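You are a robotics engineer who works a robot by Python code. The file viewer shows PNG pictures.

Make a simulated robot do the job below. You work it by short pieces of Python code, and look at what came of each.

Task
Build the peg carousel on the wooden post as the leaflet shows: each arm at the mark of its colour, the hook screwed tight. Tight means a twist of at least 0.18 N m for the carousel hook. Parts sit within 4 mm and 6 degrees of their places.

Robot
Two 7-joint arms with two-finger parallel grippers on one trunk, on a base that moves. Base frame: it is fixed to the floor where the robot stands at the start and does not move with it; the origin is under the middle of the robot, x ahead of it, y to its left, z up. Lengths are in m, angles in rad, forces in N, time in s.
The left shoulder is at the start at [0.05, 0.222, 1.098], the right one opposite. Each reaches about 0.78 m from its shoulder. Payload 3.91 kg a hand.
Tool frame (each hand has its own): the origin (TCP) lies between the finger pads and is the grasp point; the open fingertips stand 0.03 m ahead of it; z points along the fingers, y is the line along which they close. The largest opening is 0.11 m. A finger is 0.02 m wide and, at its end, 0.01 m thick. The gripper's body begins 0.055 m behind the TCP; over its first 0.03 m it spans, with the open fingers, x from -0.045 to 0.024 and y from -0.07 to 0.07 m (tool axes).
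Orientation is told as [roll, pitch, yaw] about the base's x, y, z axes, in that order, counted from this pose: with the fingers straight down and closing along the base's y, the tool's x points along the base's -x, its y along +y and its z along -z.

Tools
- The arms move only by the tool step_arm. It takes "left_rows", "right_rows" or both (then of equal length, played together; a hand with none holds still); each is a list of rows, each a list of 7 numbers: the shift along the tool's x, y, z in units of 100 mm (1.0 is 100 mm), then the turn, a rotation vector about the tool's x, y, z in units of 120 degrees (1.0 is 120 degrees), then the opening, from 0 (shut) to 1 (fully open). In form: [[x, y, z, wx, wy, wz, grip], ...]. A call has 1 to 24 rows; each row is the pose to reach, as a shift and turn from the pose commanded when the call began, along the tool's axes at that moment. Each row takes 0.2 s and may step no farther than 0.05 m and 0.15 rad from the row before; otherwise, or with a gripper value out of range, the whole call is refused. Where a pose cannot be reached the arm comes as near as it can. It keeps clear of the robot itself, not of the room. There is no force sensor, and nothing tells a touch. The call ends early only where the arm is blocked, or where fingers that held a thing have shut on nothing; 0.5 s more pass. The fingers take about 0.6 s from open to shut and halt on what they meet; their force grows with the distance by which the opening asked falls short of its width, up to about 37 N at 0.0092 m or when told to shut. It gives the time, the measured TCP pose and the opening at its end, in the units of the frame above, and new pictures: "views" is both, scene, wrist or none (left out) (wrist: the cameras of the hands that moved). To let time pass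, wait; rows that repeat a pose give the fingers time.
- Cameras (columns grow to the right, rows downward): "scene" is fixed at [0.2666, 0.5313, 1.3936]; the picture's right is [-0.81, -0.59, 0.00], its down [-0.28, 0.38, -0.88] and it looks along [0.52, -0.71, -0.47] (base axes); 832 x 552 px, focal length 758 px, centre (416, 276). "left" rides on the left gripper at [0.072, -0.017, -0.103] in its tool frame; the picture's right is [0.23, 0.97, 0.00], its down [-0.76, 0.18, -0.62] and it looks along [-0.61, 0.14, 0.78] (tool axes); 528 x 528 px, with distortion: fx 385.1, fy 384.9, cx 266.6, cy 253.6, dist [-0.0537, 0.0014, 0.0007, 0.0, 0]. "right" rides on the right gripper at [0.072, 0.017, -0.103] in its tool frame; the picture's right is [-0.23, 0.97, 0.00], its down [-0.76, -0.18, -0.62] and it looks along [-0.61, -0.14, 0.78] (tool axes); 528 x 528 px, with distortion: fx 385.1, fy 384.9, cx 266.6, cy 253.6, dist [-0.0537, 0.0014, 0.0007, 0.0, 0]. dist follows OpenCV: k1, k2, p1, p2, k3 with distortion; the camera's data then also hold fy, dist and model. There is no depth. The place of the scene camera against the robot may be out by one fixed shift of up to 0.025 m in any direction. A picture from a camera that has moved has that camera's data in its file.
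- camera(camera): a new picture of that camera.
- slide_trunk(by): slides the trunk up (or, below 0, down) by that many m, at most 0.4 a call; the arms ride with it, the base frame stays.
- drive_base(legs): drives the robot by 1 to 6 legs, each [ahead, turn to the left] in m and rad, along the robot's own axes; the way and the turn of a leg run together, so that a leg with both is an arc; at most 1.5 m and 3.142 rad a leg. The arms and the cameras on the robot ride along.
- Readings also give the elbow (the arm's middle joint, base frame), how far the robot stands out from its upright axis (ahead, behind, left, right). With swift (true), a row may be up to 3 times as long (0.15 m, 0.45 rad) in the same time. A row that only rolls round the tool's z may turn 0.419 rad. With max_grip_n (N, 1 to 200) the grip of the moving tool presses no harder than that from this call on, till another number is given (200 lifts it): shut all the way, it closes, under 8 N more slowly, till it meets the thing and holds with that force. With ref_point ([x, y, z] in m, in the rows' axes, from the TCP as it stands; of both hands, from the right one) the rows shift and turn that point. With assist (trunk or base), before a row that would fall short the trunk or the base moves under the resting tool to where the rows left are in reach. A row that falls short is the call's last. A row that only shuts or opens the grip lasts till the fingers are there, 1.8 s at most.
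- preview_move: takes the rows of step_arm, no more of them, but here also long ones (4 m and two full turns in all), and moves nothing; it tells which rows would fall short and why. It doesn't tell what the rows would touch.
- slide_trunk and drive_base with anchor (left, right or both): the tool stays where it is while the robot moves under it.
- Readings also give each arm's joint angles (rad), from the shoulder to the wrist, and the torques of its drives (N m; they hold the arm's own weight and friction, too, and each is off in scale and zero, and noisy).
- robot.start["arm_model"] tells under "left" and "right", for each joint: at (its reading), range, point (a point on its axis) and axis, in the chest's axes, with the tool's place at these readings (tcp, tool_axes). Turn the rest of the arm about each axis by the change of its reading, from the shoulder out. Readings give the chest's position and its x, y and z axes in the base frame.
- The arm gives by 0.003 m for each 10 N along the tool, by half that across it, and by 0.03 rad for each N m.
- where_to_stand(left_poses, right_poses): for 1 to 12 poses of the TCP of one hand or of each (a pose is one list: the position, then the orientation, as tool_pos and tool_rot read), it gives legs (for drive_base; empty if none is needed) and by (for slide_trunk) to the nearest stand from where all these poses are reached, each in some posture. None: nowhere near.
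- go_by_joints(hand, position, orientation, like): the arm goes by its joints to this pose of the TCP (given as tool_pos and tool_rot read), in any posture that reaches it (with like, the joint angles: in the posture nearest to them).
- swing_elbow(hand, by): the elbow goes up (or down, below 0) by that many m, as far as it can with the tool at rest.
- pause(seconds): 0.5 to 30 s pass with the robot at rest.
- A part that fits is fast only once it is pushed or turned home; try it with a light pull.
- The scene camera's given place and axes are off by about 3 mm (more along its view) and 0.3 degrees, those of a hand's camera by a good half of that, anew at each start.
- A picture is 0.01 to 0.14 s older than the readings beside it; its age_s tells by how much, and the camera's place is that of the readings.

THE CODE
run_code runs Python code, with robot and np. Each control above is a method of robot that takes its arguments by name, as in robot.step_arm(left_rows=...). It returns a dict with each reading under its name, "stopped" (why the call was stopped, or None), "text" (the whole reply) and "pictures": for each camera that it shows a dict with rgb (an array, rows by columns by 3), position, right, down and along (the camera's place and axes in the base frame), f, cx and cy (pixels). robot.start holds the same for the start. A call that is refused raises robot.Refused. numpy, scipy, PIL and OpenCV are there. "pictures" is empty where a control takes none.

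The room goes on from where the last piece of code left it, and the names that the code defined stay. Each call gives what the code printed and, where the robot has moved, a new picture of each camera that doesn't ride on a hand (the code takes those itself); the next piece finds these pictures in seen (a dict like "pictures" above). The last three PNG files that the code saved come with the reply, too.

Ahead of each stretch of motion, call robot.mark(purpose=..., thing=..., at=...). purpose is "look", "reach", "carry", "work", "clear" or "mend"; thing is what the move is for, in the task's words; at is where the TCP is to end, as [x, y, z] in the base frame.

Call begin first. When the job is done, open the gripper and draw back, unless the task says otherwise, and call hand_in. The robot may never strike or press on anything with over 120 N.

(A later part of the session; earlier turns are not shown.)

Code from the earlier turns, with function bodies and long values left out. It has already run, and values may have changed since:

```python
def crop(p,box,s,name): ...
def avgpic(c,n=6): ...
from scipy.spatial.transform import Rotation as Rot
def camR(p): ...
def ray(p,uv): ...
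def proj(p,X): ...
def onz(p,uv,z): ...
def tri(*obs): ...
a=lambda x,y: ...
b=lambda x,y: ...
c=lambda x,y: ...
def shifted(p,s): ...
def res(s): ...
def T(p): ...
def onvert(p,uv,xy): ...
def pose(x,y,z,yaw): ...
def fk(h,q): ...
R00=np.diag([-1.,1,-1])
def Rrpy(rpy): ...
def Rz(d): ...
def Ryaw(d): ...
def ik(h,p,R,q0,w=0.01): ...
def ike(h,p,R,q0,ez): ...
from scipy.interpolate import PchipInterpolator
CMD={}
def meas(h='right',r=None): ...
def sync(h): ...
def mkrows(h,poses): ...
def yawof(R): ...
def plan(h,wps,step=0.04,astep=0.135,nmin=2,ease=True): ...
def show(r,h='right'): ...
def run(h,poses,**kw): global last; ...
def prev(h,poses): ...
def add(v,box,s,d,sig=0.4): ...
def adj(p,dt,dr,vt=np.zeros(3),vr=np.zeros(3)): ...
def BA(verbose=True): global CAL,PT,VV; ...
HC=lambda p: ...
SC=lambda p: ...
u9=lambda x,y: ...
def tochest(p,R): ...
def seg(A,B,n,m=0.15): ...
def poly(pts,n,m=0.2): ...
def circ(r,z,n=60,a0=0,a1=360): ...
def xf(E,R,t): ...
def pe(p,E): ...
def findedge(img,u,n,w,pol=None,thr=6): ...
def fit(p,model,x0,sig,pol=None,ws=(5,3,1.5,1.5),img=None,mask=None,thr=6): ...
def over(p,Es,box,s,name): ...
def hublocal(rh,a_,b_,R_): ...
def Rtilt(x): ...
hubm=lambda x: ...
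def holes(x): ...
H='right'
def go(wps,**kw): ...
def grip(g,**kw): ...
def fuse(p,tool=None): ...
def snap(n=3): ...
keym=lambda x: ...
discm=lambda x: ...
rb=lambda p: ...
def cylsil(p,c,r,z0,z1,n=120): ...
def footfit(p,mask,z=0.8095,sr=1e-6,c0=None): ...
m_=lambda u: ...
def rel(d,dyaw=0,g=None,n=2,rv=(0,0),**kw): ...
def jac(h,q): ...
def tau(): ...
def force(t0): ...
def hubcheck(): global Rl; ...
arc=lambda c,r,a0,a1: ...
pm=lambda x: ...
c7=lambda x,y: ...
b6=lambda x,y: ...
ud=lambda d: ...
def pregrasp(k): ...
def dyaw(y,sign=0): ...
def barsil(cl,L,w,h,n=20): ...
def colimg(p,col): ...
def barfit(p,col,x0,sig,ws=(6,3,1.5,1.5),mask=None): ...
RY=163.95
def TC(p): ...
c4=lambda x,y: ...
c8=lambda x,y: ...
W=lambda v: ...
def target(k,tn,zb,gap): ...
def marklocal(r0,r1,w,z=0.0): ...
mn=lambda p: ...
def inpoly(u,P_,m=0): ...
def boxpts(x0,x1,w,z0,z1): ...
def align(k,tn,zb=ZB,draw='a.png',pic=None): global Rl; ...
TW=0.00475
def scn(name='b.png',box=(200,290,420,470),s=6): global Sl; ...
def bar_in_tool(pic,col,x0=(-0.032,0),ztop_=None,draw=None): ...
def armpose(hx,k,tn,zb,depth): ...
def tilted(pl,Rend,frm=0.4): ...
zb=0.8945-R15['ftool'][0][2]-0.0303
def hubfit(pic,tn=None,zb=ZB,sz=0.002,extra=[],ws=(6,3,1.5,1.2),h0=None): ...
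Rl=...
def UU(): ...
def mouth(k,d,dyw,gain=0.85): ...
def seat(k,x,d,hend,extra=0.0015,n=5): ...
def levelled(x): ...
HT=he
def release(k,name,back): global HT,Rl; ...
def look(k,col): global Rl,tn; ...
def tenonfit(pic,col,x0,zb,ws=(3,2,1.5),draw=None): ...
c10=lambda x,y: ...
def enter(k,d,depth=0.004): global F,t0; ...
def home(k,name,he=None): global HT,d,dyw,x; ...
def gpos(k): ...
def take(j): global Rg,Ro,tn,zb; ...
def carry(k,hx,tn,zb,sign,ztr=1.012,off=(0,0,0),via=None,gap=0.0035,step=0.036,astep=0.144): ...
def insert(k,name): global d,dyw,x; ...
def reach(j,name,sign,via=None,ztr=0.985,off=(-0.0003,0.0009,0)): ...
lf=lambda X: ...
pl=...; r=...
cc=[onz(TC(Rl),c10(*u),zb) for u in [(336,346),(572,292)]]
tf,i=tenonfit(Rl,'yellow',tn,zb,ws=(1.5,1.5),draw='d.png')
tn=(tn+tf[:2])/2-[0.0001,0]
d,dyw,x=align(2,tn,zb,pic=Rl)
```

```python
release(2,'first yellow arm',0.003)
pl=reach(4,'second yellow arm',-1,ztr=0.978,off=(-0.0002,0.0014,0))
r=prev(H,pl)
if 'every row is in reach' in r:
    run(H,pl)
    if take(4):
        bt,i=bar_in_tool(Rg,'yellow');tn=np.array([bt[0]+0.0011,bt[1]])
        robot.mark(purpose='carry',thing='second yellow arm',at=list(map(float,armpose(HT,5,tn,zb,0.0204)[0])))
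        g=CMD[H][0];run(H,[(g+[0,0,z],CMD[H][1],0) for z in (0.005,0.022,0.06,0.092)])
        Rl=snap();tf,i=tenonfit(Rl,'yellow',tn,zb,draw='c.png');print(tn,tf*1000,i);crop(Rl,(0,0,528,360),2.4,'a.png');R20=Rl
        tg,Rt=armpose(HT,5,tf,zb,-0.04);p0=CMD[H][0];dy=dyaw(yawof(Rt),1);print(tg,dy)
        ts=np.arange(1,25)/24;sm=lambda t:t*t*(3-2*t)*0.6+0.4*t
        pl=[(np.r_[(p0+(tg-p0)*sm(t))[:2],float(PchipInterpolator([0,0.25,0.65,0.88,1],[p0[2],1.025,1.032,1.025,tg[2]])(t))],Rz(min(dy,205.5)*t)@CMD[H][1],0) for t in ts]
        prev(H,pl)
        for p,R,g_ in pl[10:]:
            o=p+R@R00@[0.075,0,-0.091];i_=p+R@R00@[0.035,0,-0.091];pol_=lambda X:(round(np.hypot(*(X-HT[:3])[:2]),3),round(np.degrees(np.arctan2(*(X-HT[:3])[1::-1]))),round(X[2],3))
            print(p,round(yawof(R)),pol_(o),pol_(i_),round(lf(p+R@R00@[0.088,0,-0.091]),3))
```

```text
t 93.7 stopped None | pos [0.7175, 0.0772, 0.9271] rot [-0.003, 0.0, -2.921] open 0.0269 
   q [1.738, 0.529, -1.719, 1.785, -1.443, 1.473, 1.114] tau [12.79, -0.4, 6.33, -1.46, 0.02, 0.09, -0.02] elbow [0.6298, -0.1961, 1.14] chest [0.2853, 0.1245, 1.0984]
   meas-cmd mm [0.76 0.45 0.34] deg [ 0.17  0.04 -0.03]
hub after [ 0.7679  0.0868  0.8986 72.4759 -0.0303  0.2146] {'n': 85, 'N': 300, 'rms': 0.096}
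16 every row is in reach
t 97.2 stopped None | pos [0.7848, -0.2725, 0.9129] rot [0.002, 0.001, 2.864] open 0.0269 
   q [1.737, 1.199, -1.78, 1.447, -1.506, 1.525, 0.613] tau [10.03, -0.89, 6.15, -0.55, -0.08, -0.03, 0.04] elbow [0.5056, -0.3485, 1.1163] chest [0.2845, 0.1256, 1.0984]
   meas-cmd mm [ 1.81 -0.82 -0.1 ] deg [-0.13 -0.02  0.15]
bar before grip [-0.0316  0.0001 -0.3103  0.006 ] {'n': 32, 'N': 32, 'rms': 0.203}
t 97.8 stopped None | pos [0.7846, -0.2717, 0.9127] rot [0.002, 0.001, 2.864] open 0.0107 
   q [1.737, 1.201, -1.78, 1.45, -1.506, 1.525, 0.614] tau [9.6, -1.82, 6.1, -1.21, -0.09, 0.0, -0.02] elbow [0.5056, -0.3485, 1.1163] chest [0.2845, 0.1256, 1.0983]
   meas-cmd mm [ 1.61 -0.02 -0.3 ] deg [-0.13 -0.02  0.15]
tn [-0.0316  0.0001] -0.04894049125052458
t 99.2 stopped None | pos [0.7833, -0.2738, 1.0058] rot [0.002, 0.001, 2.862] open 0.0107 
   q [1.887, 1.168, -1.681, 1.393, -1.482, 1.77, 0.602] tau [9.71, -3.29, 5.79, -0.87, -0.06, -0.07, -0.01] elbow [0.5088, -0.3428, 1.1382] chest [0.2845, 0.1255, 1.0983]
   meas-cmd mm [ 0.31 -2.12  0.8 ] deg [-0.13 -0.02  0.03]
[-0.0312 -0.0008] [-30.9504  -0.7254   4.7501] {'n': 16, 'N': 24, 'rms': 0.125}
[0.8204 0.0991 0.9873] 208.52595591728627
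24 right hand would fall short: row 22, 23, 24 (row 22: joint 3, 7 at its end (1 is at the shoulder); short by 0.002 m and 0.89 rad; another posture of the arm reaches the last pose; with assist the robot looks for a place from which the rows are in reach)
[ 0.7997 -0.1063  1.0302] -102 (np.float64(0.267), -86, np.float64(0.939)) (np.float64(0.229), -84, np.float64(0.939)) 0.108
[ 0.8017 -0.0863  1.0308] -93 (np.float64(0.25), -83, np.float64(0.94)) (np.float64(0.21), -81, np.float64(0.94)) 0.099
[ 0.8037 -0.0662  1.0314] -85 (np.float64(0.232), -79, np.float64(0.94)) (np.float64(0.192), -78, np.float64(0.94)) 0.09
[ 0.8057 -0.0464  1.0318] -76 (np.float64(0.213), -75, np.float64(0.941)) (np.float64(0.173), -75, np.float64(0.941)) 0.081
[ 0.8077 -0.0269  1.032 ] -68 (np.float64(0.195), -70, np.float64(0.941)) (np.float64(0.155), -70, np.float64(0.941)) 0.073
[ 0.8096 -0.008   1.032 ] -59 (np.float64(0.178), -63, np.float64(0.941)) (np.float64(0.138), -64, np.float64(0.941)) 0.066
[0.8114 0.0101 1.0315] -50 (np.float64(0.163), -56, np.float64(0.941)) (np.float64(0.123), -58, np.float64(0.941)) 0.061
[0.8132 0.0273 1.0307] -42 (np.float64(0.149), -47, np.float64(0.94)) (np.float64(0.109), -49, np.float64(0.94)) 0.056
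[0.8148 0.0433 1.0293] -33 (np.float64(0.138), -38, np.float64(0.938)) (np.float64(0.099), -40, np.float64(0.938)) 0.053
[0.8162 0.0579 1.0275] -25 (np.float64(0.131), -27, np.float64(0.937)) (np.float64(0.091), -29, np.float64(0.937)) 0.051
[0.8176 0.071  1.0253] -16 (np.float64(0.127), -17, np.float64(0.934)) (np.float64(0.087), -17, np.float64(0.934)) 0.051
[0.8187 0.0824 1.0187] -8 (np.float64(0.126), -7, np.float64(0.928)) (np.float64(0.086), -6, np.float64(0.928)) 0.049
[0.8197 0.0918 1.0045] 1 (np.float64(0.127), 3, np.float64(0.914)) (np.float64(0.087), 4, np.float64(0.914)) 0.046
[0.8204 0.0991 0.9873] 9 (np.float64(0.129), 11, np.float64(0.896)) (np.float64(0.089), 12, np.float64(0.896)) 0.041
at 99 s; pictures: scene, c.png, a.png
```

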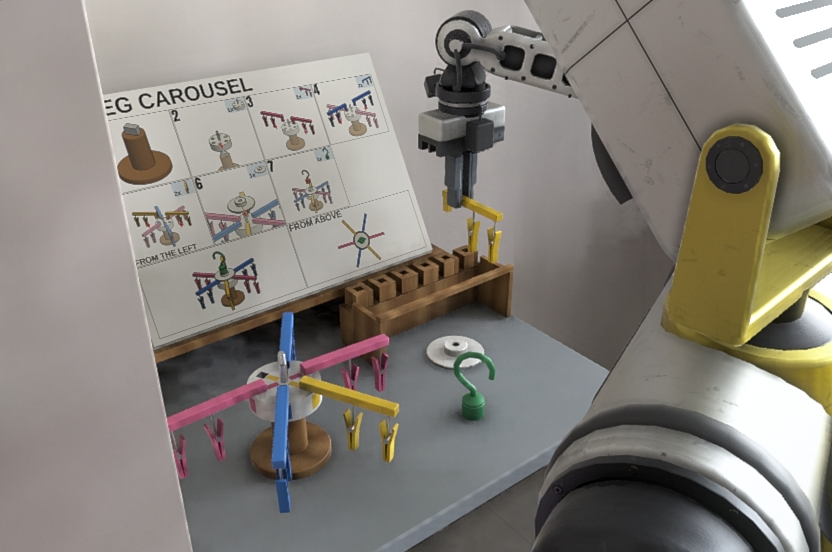

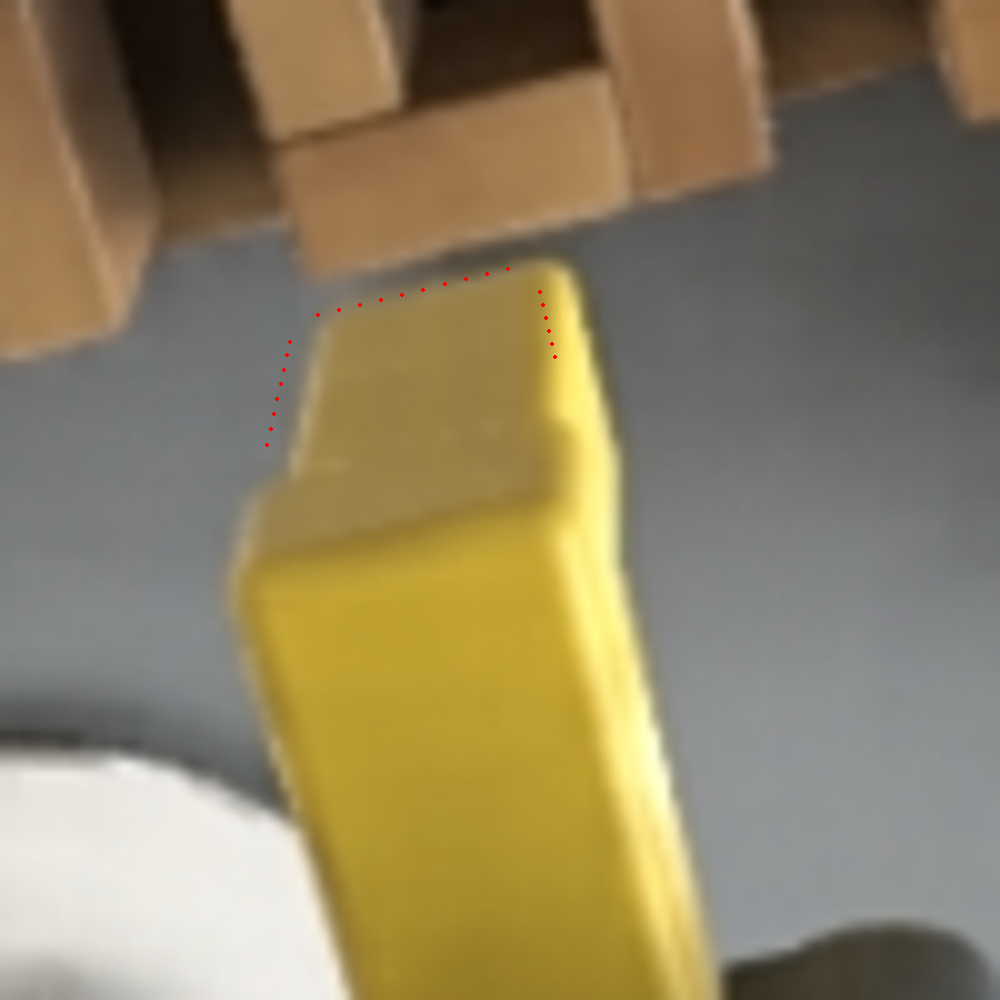

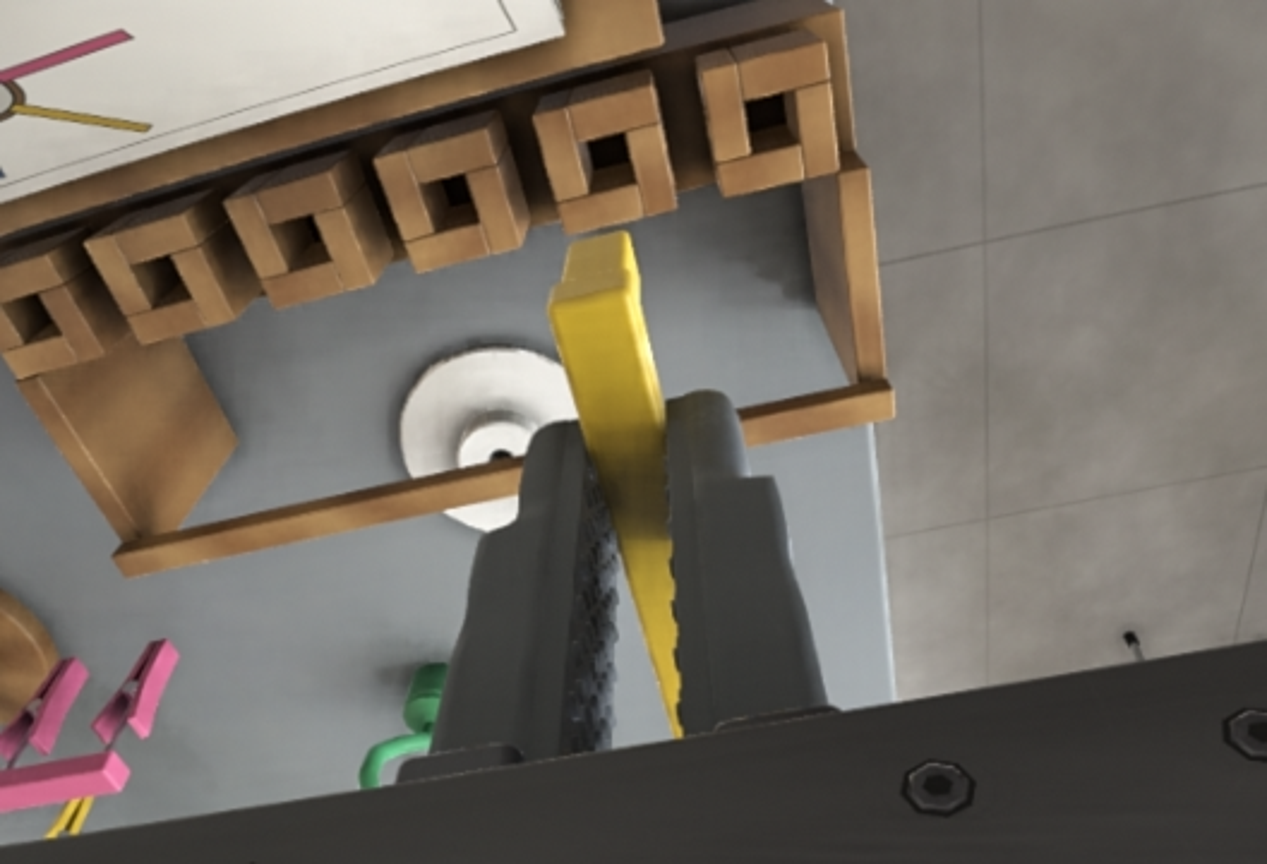

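```python
def mkrows(h,poses):
    p0,R0_=CMD[h];rows=[];pv=np.zeros(3)
    for p,R,g in poses:
        v=Rot.from_matrix(R0_.T@R).as_rotvec();a_=np.linalg.norm(v)
        if a_>1e-6: v=min([v/a_*(a_+2*np.pi*m) for m in (-2,-1,0,1)],key=lambda w:np.linalg.norm(w-pv))
        pv=v;rows.append(list(map(float,np.r_[R0_.T@(p-p0)/0.1,v/np.radians(120),np.clip(g,0,1)])))
    return rows
cc=[onz(TC(Rl),c10(*u),zb) for u in [(323,316),(568,256)]];tn=np.mean(cc,0)[:2];print(cc)
tf,i=tenonfit(Rl,'yellow',tn,zb,ws=(1.5,1.5),draw='c.png');print(tf*1000,i);tn=tf[:2]
tg,Rt=armpose(HT,5,tn,zb,-0.03);tg=tg+[-0.0003,0.0008,0]
pl=[(np.r_[(p0+(tg-p0)*sm(t))[:2],float(PchipInterpolator([0,0.25,0.65,0.86,1],[p0[2],1.025,1.032,1.025,tg[2]])(t))],Rz(min(dy,205.5)*t)@CMD[H][1],0) for t in ts]
r=prev(H,pl)
if 'every row is in reach' in r:
    run(H,pl);d,dyw,x=align(5,tn,zb);scn(box=(130,250,410,530),s=5)
```

```text
[array([-0.0309, -0.0043, -0.0489]), array([-0.0309,  0.0054, -0.0489])]
[-30.954    0.5144   4.8987] {'n': 24, 'N': 24, 'rms': 0.016}
24 every row is in reach
t 104.5 stopped None | pos [0.819, 0.0997, 0.9762] rot [0.003, 0.005, 0.168] open 0.0107 
   q [1.707, 0.297, -1.562, 1.192, -1.464, 1.663, -2.313] tau [15.0, -0.11, 5.66, -1.18, 0.05, 0.12, -0.01] elbow [0.6468, -0.1311, 1.1384] chest [0.2838, 0.1253, 1.0985]
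   meas-cmd mm [-1.33  0.97 -1.14] deg [0.12 0.31 0.18]
hub [ 0.7683  0.0879  0.8991 72.6145 -0.0304  0.2017] {'n': 102, 'N': 300, 'rms': 0.087} 
 hole-foot base mm [  1.53  -1.2  -29.42] tool [  1.41  -1.54 -29.41] dyaw 2.98 tool-cmd [-0.7   0.11 -0.09]
at 104 s; pictures: scene, c.png, a.png, b.png
```

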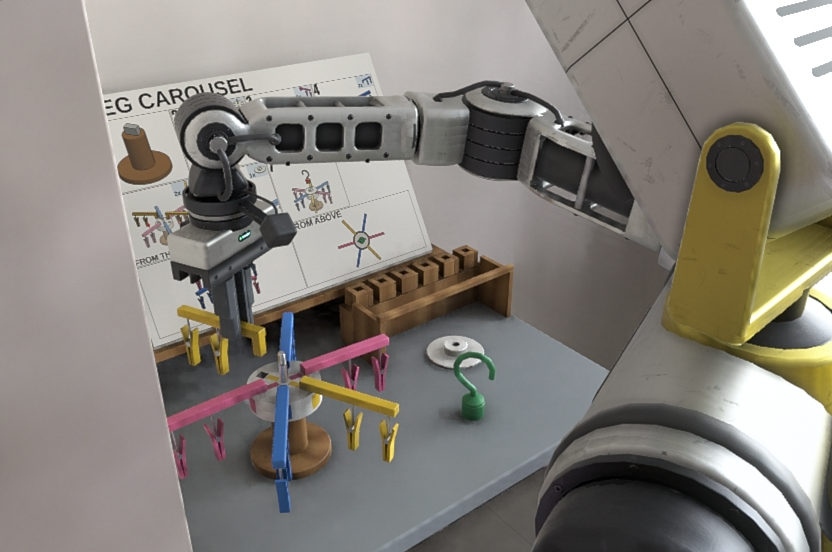

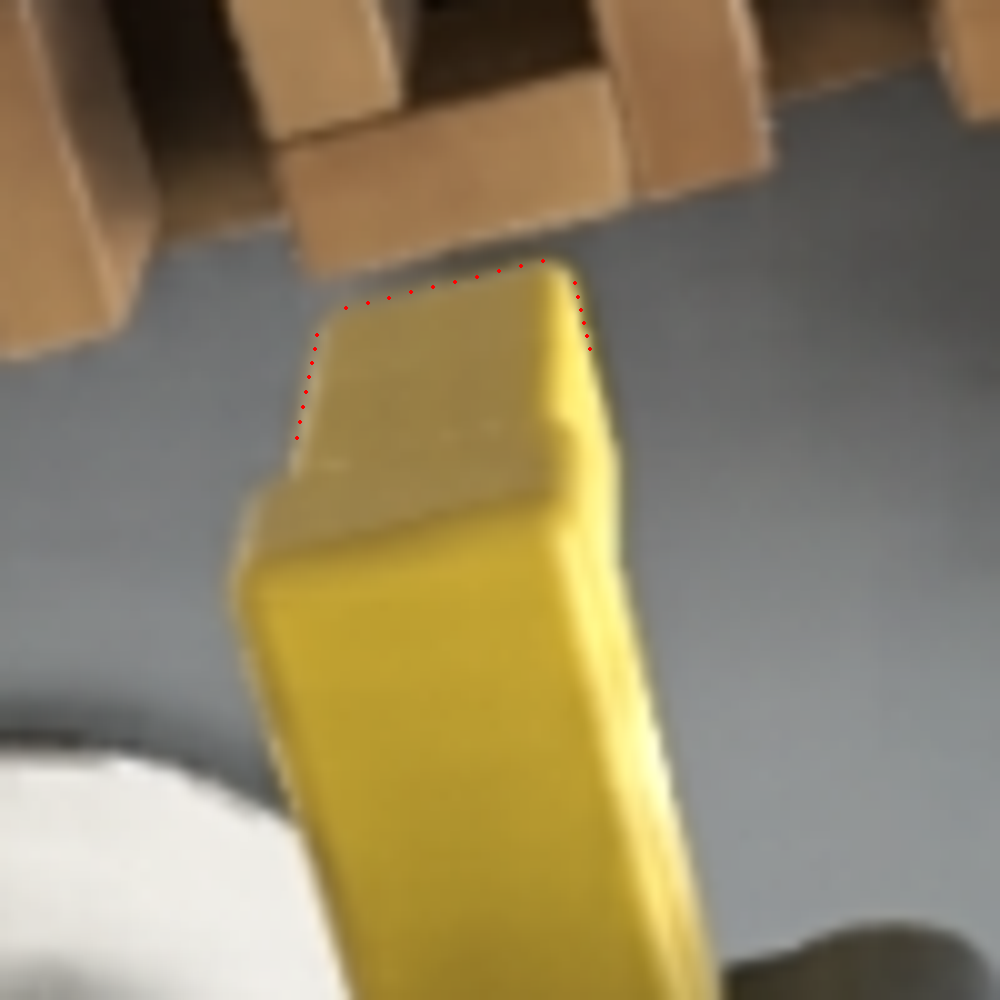

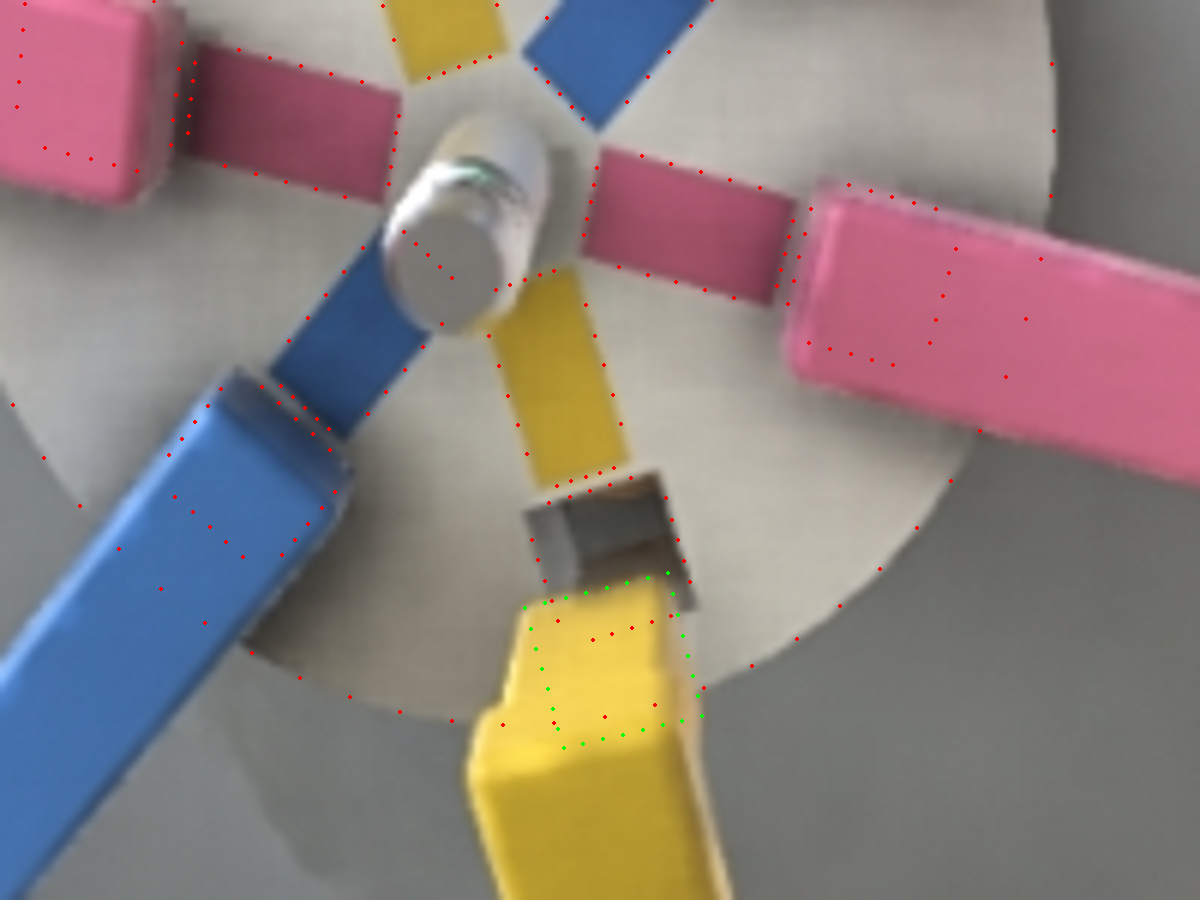

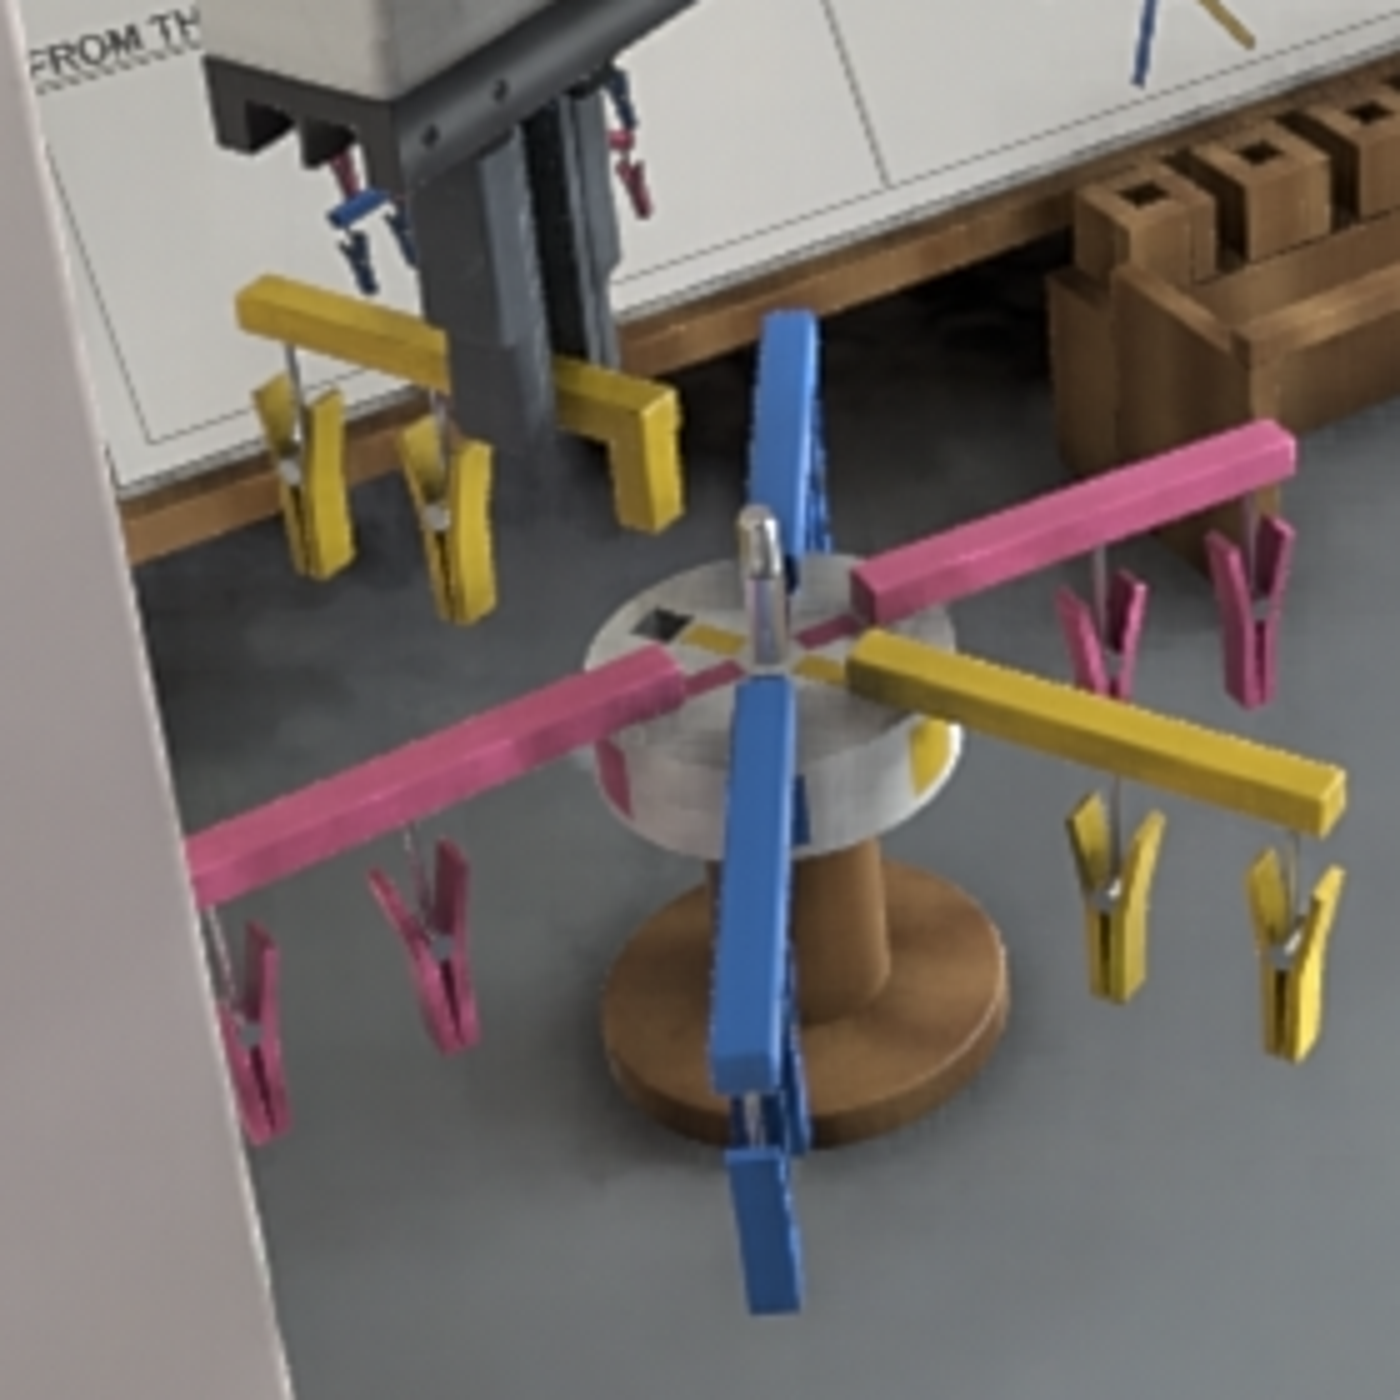

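```python
fo=UU()@[tn[0]+TW,tn[1],zb];sh_=d+fo-Rz(dyw)@fo;print(sh_)
p0,R0_=CMD[H]
run(H,[(p0+np.r_[sh_[:2]*min(1,t*1.3),(sh_[2]+0.002)*t],Rz(dyw*min(1,t*1.3))@R0_,0) for t in (0.35,0.78,1)])
d,dyw,x=align(5,tn,zb)
insert(5,'second yellow arm')
```

```text
[ 0.0013  0.0001 -0.0294]
t 105.4 stopped None | pos [0.8222, 0.0999, 0.9497] rot [0.001, 0.003, 0.216] open 0.0107 
   q [1.662, 0.3, -1.58, 1.197, -1.491, 1.621, -2.363] tau [14.61, 0.86, 5.6, -0.57, -0.1, -0.05, 0.05] elbow [0.6477, -0.1316, 1.1255] chest [0.2839, 0.1254, 1.0985]
   meas-cmd mm [ 0.57  1.03 -0.22] deg [ 0.02  0.18 -0.05]
hub [ 0.7693  0.088   0.8983 72.5684 -0.1419 -0.1477] {'n': 93, 'N': 300, 'rms': 0.085} 
 hole-foot base mm [-0.56  0.69 -3.73] tool [-0.38  0.79 -3.73] dyaw 0.16 tool-cmd [ 0.8  -0.52  1.01]
t 106.1 stopped None | pos [0.8219, 0.0987, 0.9421] rot [0.001, 0.004, 0.214] open 0.0107 
   q [1.648, 0.302, -1.587, 1.203, -1.499, 1.606, -2.36] tau [15.1, 0.87, 5.63, -0.59, -0.09, 0.0, 0.03] elbow [0.6468, -0.1327, 1.1209] chest [0.284, 0.1254, 1.0985]
   meas-cmd mm [ 0.77 -0.79 -0.09] deg [ 0.01  0.24 -0.17]
force [-0.02 -0.13  0.69 -0.03  0.02  0.02]
hub [ 0.7687  0.087   0.898  72.0044 -0.0561  0.0594] {'n': 82, 'N': 300, 'rms': 0.101} 
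 hole-foot base mm [-0.13 -0.02  4.93] tool [-0.15  0.02  4.93] dyaw -0.26 tool-cmd [ 0.42 -1.77 -0.28]
t 107.4 stopped None | pos [0.8218, 0.0996, 0.9267] rot [0.002, 0.007, 0.216] open 0.0107 
   q [1.621, 0.298, -1.597, 1.201, -1.515, 1.583, -2.36] tau [13.14, -0.37, 4.7, -0.79, -0.05, -0.24, -0.02] elbow [0.6503, -0.1317, 1.111] chest [0.2834, 0.1253, 1.0986]
   meas-cmd mm [0.65 0.32 2.98] deg [0.03 0.42 0.37]
force [ 2.46  2.64 -3.54 -0.31  0.37  0.07]
hub [ 0.7691  0.0877  0.8988 72.3279 -0.051   0.527 ] {'n': 84, 'N': 300, 'rms': 0.085} 
 hole-foot base mm [ 0.35 -0.48 20.25] tool [ 0.12 -0.51 20.25] dyaw -0.06 tool-cmd [ 0.37 -0.15  3.39]
at 107 s; pictures: scene, c.png, a.png, b.png
```

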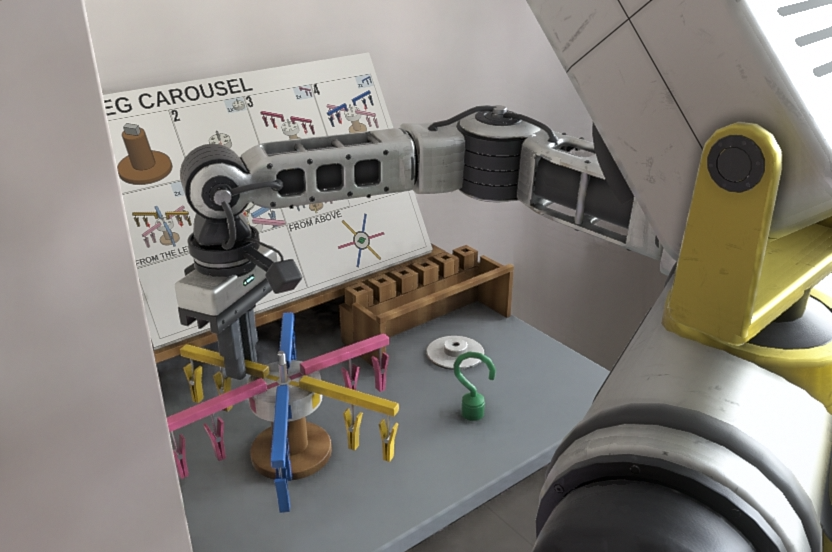

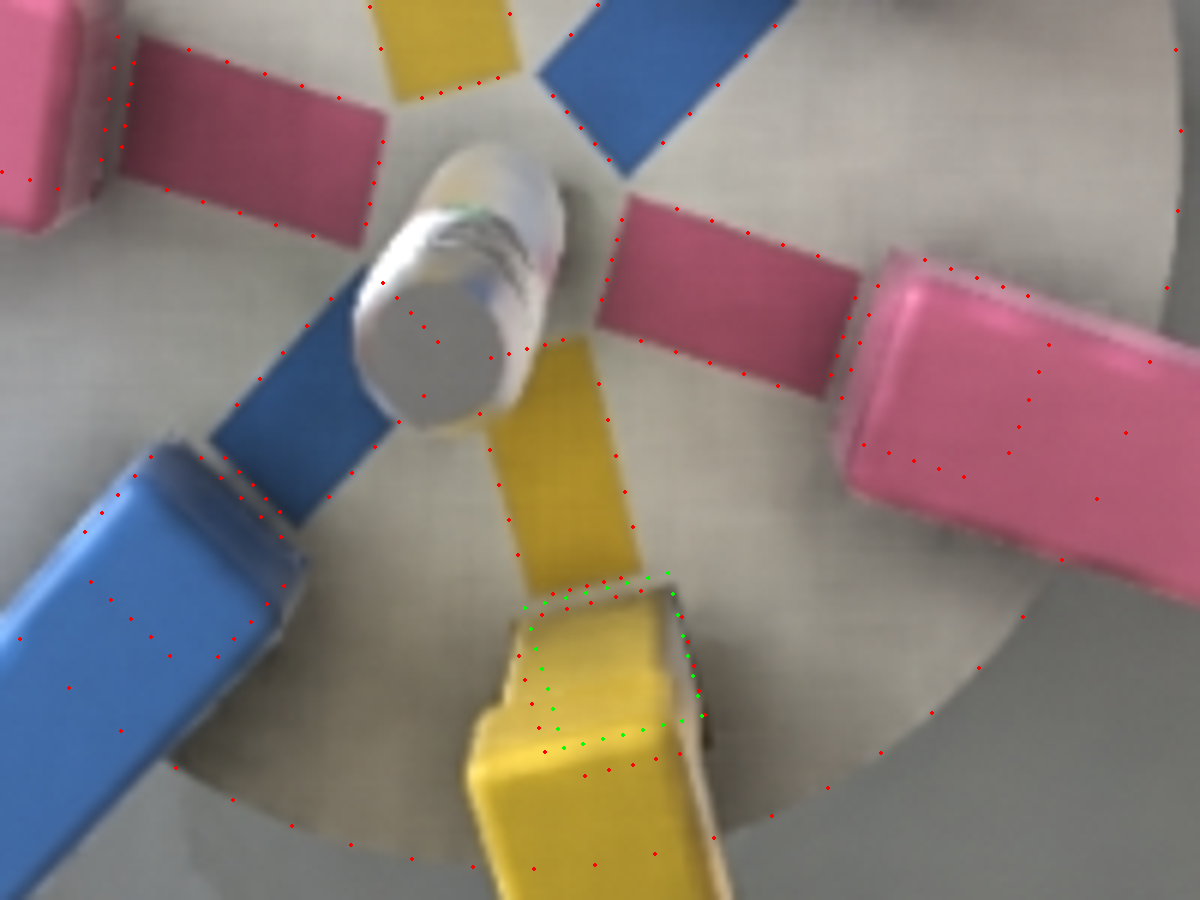

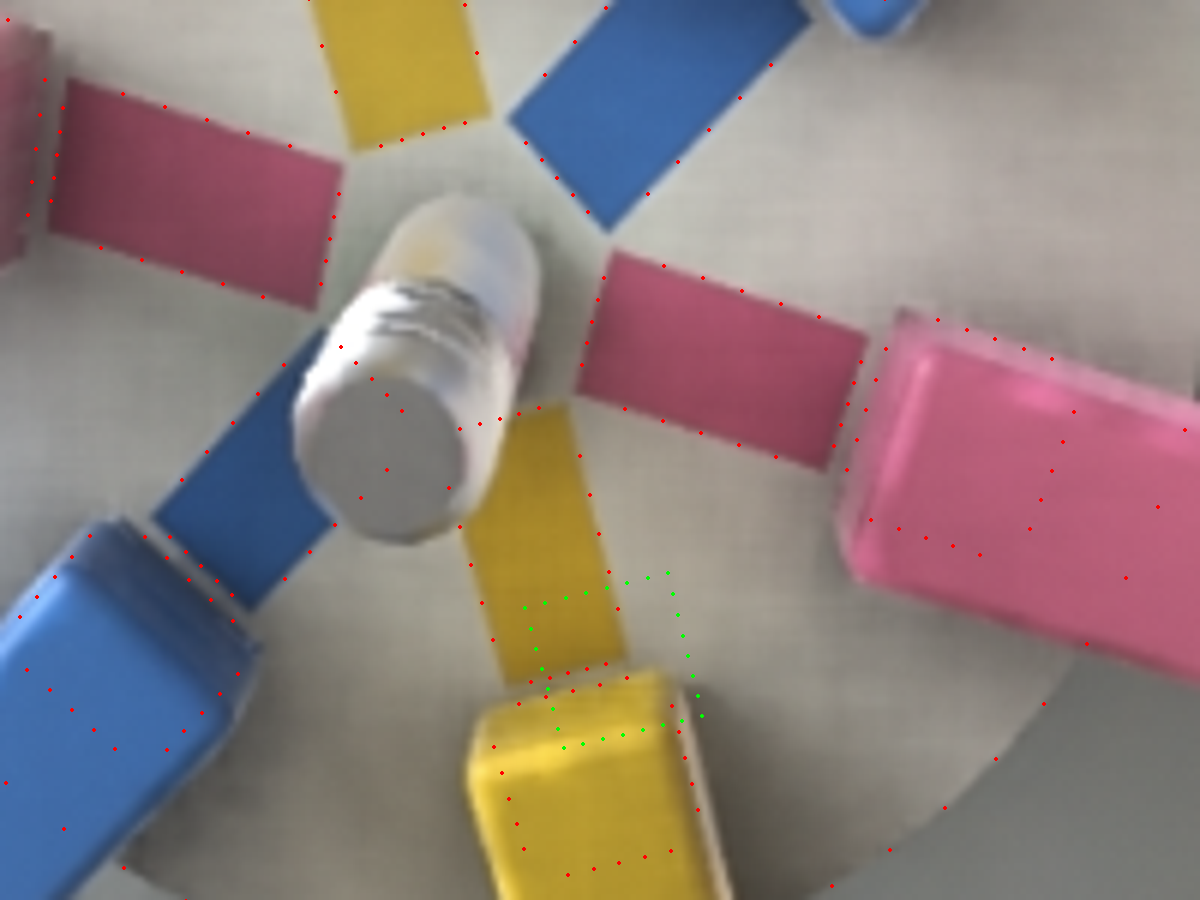

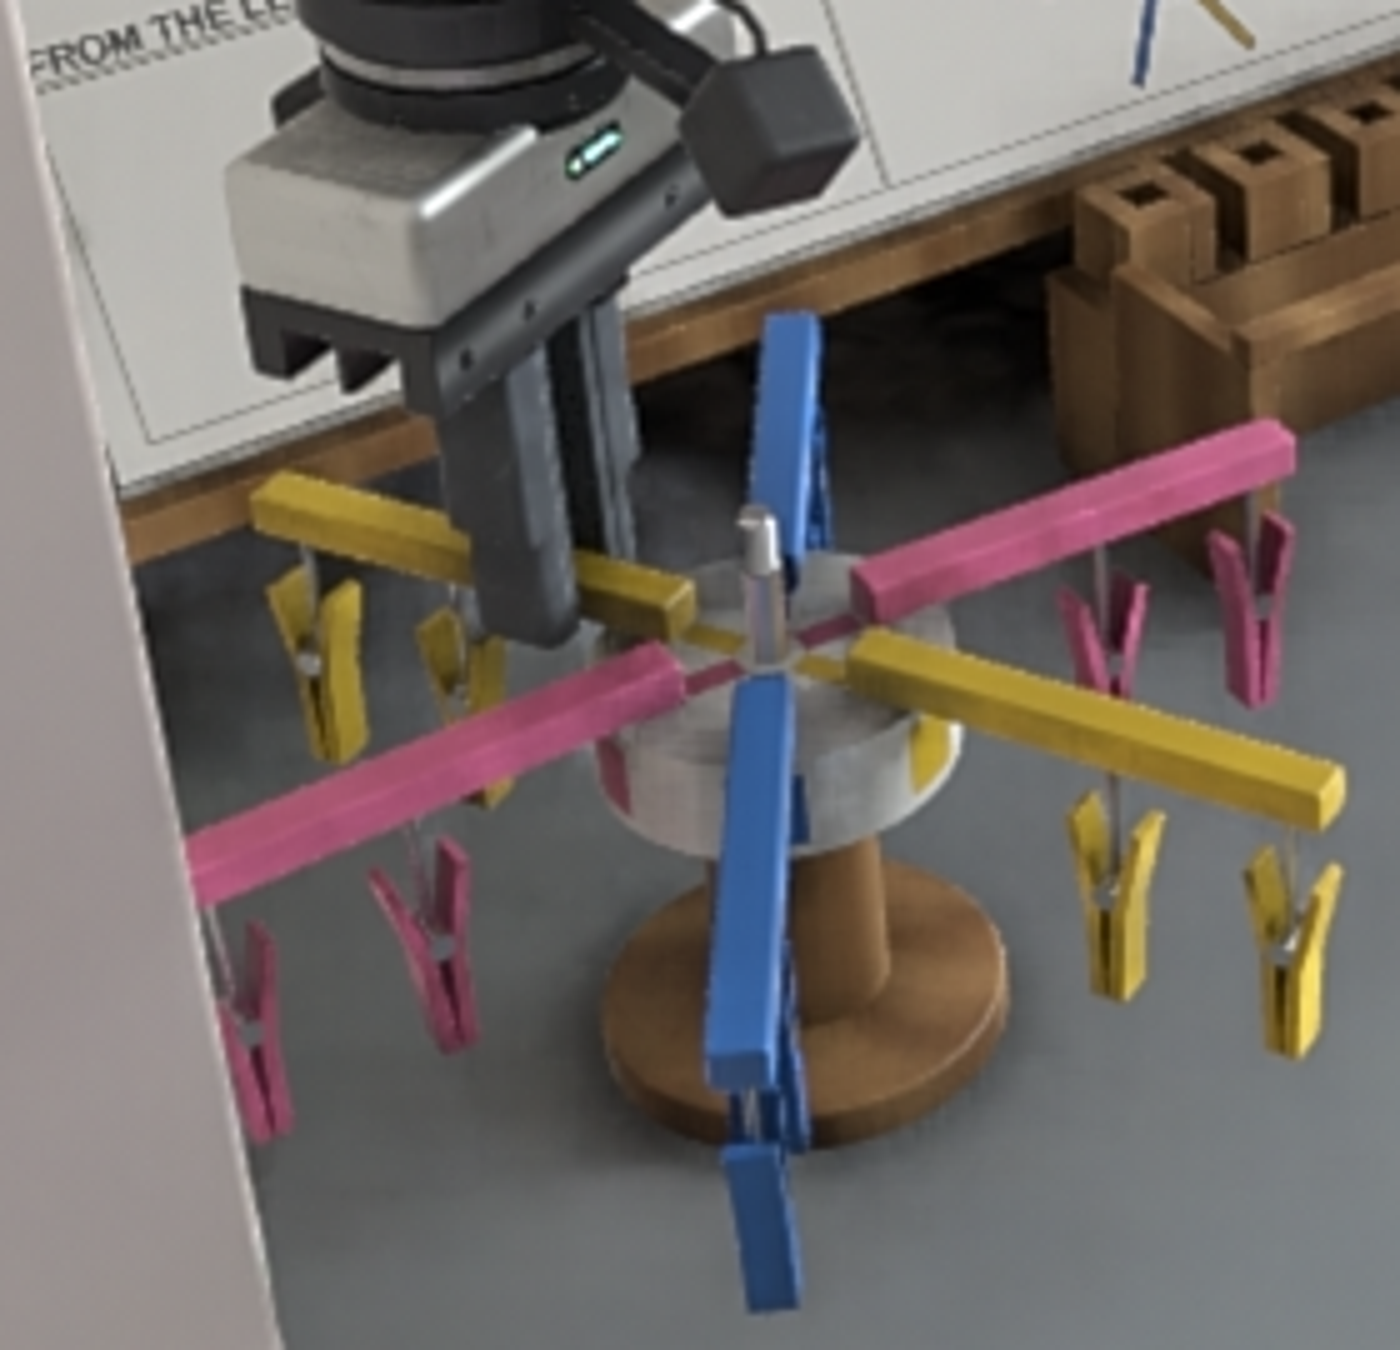

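```python
release(5,'second yellow arm',0.0025);R21=Rl
S21=SC(avgpic('scene',3));crop(S21,(410,320,510,430),12,'a.png')
cp=PT['cap'].copy();print(cp)
cm=lambda x:xf(circ(x[3],0,60),np.eye(3),x[:3])
for nm,p in (('R2',VV['R2']),('R3',VV['R3']),('S',S21)):
    print(nm,'hole',fit(p,cm,[*cp,0.0047],[.002,.002,1e-7,.002],ws=(2,1.5),thr=3),'\n   boss',fit(p,cm,[*cp,0.0145],[.002,.002,1e-7,.002],ws=(2,1.5),thr=3),'\n   disc',fit(p,cm,[cp[0],cp[1],0.803,0.037],[.002,.002,1e-7,.002],-np.ones(60),ws=(3,1.5),thr=3))
p=HC(R20)
for u in [(114,555),(128,576),(890,388),(893,413)]: X=onz(p,np.array(u)/2.4,0.8835);print(Rz(-16.05).T@(X-cp))
print('stud top',onvert(S21,(130+757/5,250+515/5),HT))
```

```text
t 108.1 stopped None | pos [0.8214, 0.0989, 0.925] rot [0.002, 0.001, 0.209] open 0.0267 
   q [1.623, 0.304, -1.599, 1.213, -1.52, 1.578, -2.346] tau [15.57, -0.13, 5.6, -0.69, -0.06, 0.05, 0.06] elbow [0.6499, -0.1319, 1.1147] chest [0.2839, 0.1254, 1.0984]
   meas-cmd mm [ 0.25 -0.38 -1.22] deg [ 0.1   0.08 -0.03]
hub after [ 0.7686  0.0871  0.8983 72.2845 -0.0584  0.0197] {'n': 90, 'N': 300, 'rms': 0.082}
[ 0.7279 -0.1871  0.8147]
R2 hole (array([ 0.7283, -0.1876,  0.8147,  0.0048]), {'n': 60, 'N': 60, 'rms': 0.139}) 
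   boss (array([ 0.7281, -0.1872,  0.8147,  0.0157]), {'n': 53, 'N': 60, 'rms': 0.246}) 
   disc (array([ 0.7288, -0.1873,  0.803 ,  0.0389]), {'n': 56, 'N': 60, 'rms': 0.127})
R3 hole (array([ 0.7278, -0.1871,  0.8147,  0.0047]), {'n': 55, 'N': 60, 'rms': 0.155}) 
   boss (array([ 0.7287, -0.1872,  0.8147,  0.015 ]), {'n': 41, 'N': 60, 'rms': 0.166}) 
   disc (array([ 0.7281, -0.1874,  0.803 ,  0.0389]), {'n': 26, 'N': 60, 'rms': 0.116})
S hole (array([ 0.728 , -0.1877,  0.8147,  0.0043]), {'n': 60, 'N': 60, 'rms': 0.152}) 
   boss (array([ 0.7274, -0.1869,  0.8147,  0.0157]), {'n': 49, 'N': 60, 'rms': 0.126}) 
   disc (array([ 0.7288, -0.188 ,  0.803 ,  0.0391]), {'n': 56, 'N': 60, 'rms': 0.142})
[0.0325 0.1063 0.0688]
[0.0244 0.1065 0.0688]
[ 0.0329 -0.1254  0.0688]
[ 0.0254 -0.1257  0.0688]
stud top [0.7689 0.0874 0.9342]
at 108 s; pictures: scene, a.png
```

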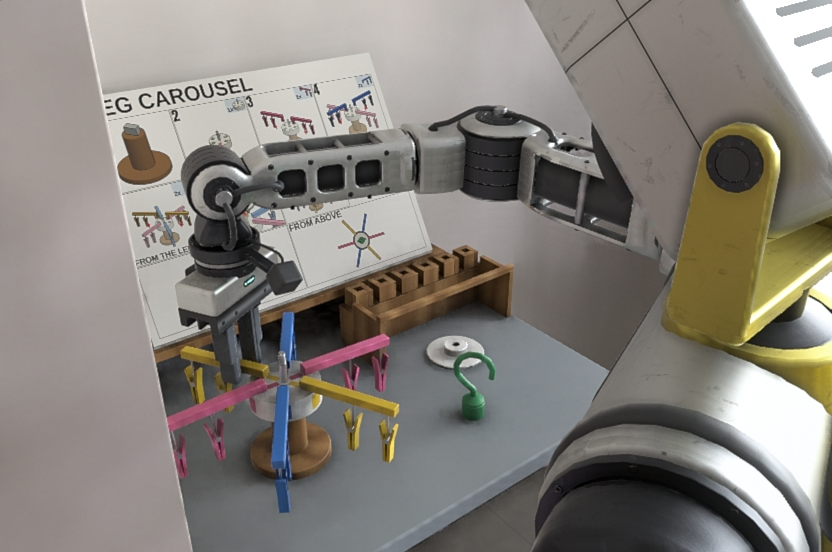

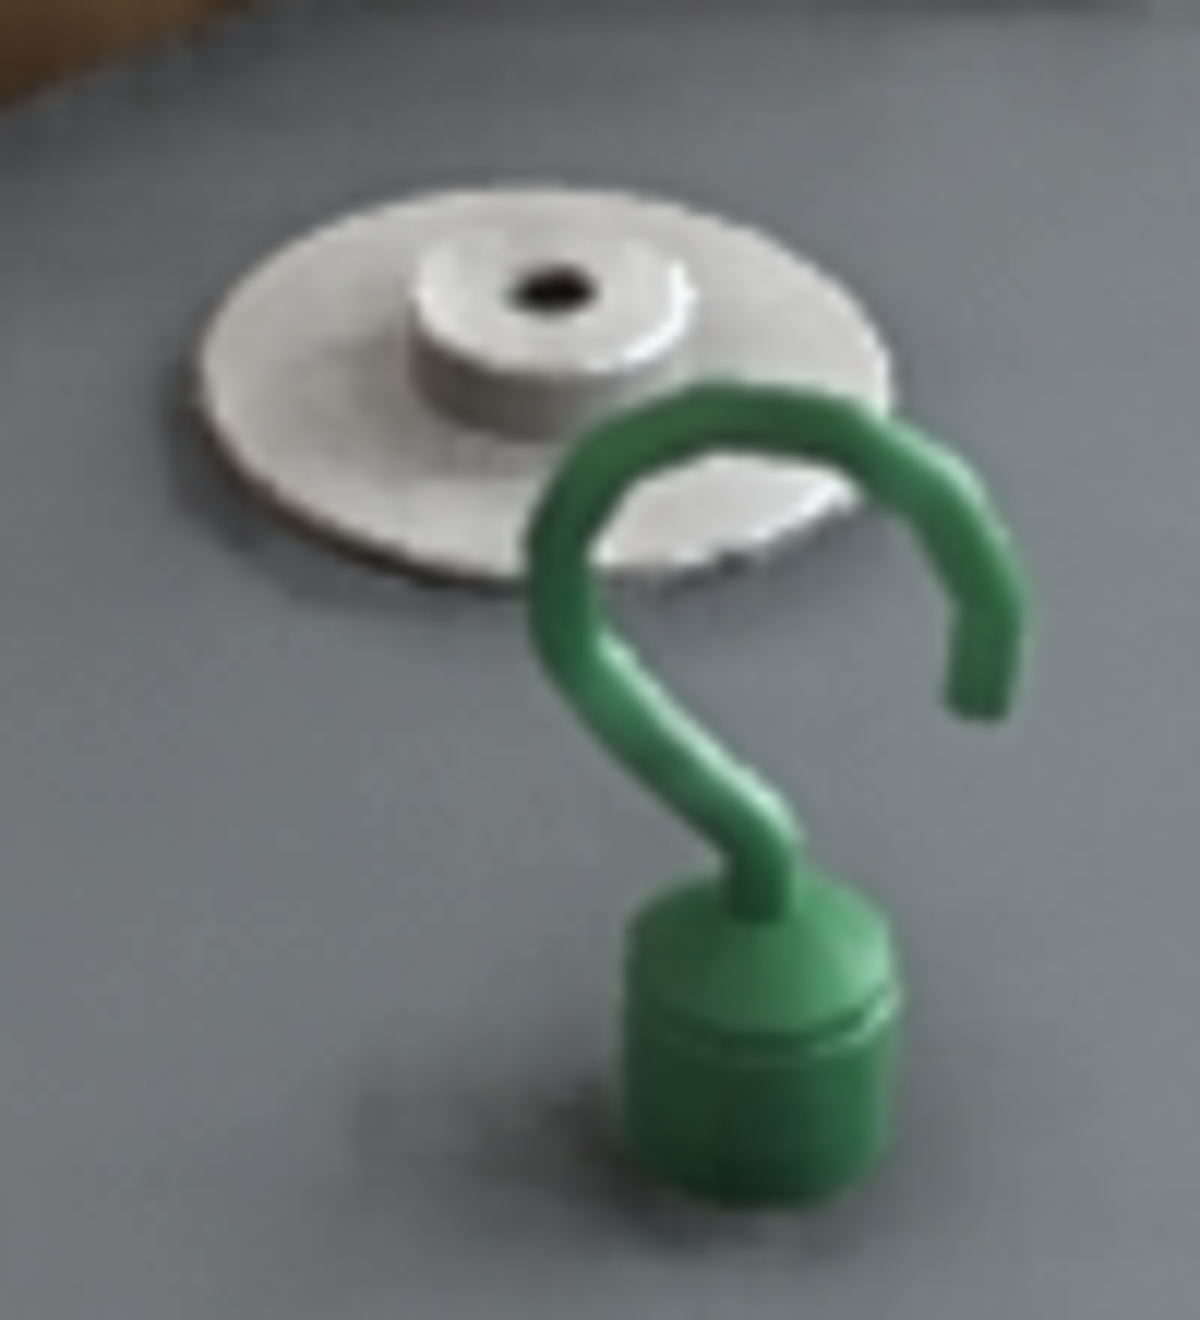

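```python
g=np.array([0.7275,-0.1868,0.8365]);p0=CMD[H][0];dy=dyaw(-16.05)
robot.mark(purpose='reach',thing='cap',at=list(map(float,g)))
pl=plan(H,[(np.r_[p0[:2],0.958],0,0.24),([0.795,0.02,0.978],dy*0.3,0.33),([0.745,-0.135,0.968],dy*0.85,0.45),(np.r_[g[:2],0.925],dy,0.46),(g,dy,0.46)],step=0.034)
r=prev(H,pl);print(np.array([p[0] for p in pl]))
if 'every row is in reach' in r:
    t0=tau();run(H,pl);R22=snap();crop(R22,(0,0,528,360),2.6,'a.png');scn(box=(380,220,540,430),s=6)
```

```text
15 every row is in reach
[[ 0.8212  0.0993  0.9437]
 [ 0.8169  0.0865  0.9679]
 [ 0.8072  0.0571  0.9748]
 [ 0.7973  0.027   0.9778]
 [ 0.7875 -0.0033  0.9778]
 [ 0.7777 -0.0335  0.9769]
 [ 0.7681 -0.0638  0.9753]
 [ 0.7584 -0.094   0.9729]
 [ 0.7486 -0.1241  0.9696]
 [ 0.7389 -0.1531  0.9616]
 [ 0.7306 -0.1776  0.9433]
 [ 0.7275 -0.1868  0.9144]
 [ 0.7275 -0.1868  0.8826]
 [ 0.7275 -0.1868  0.8508]
 [ 0.7275 -0.1868  0.8365]]
t 111.6 stopped None | pos [0.727, -0.1866, 0.836] rot [0.0, 0.005, -0.275] open 0.0491 
   q [1.485, 1.229, -1.707, 1.817, -1.649, 1.37, -2.173] tau [9.37, 1.21, 5.78, 0.22, -0.09, 0.01, 0.04] elbow [0.4994, -0.3496, 1.0887] chest [0.2848, 0.126, 1.0995]
   meas-cmd mm [-0.5  0.2 -0.5] deg [0.08 0.28 0.29]
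at 112 s; pictures: scene, a.png, b.png
```

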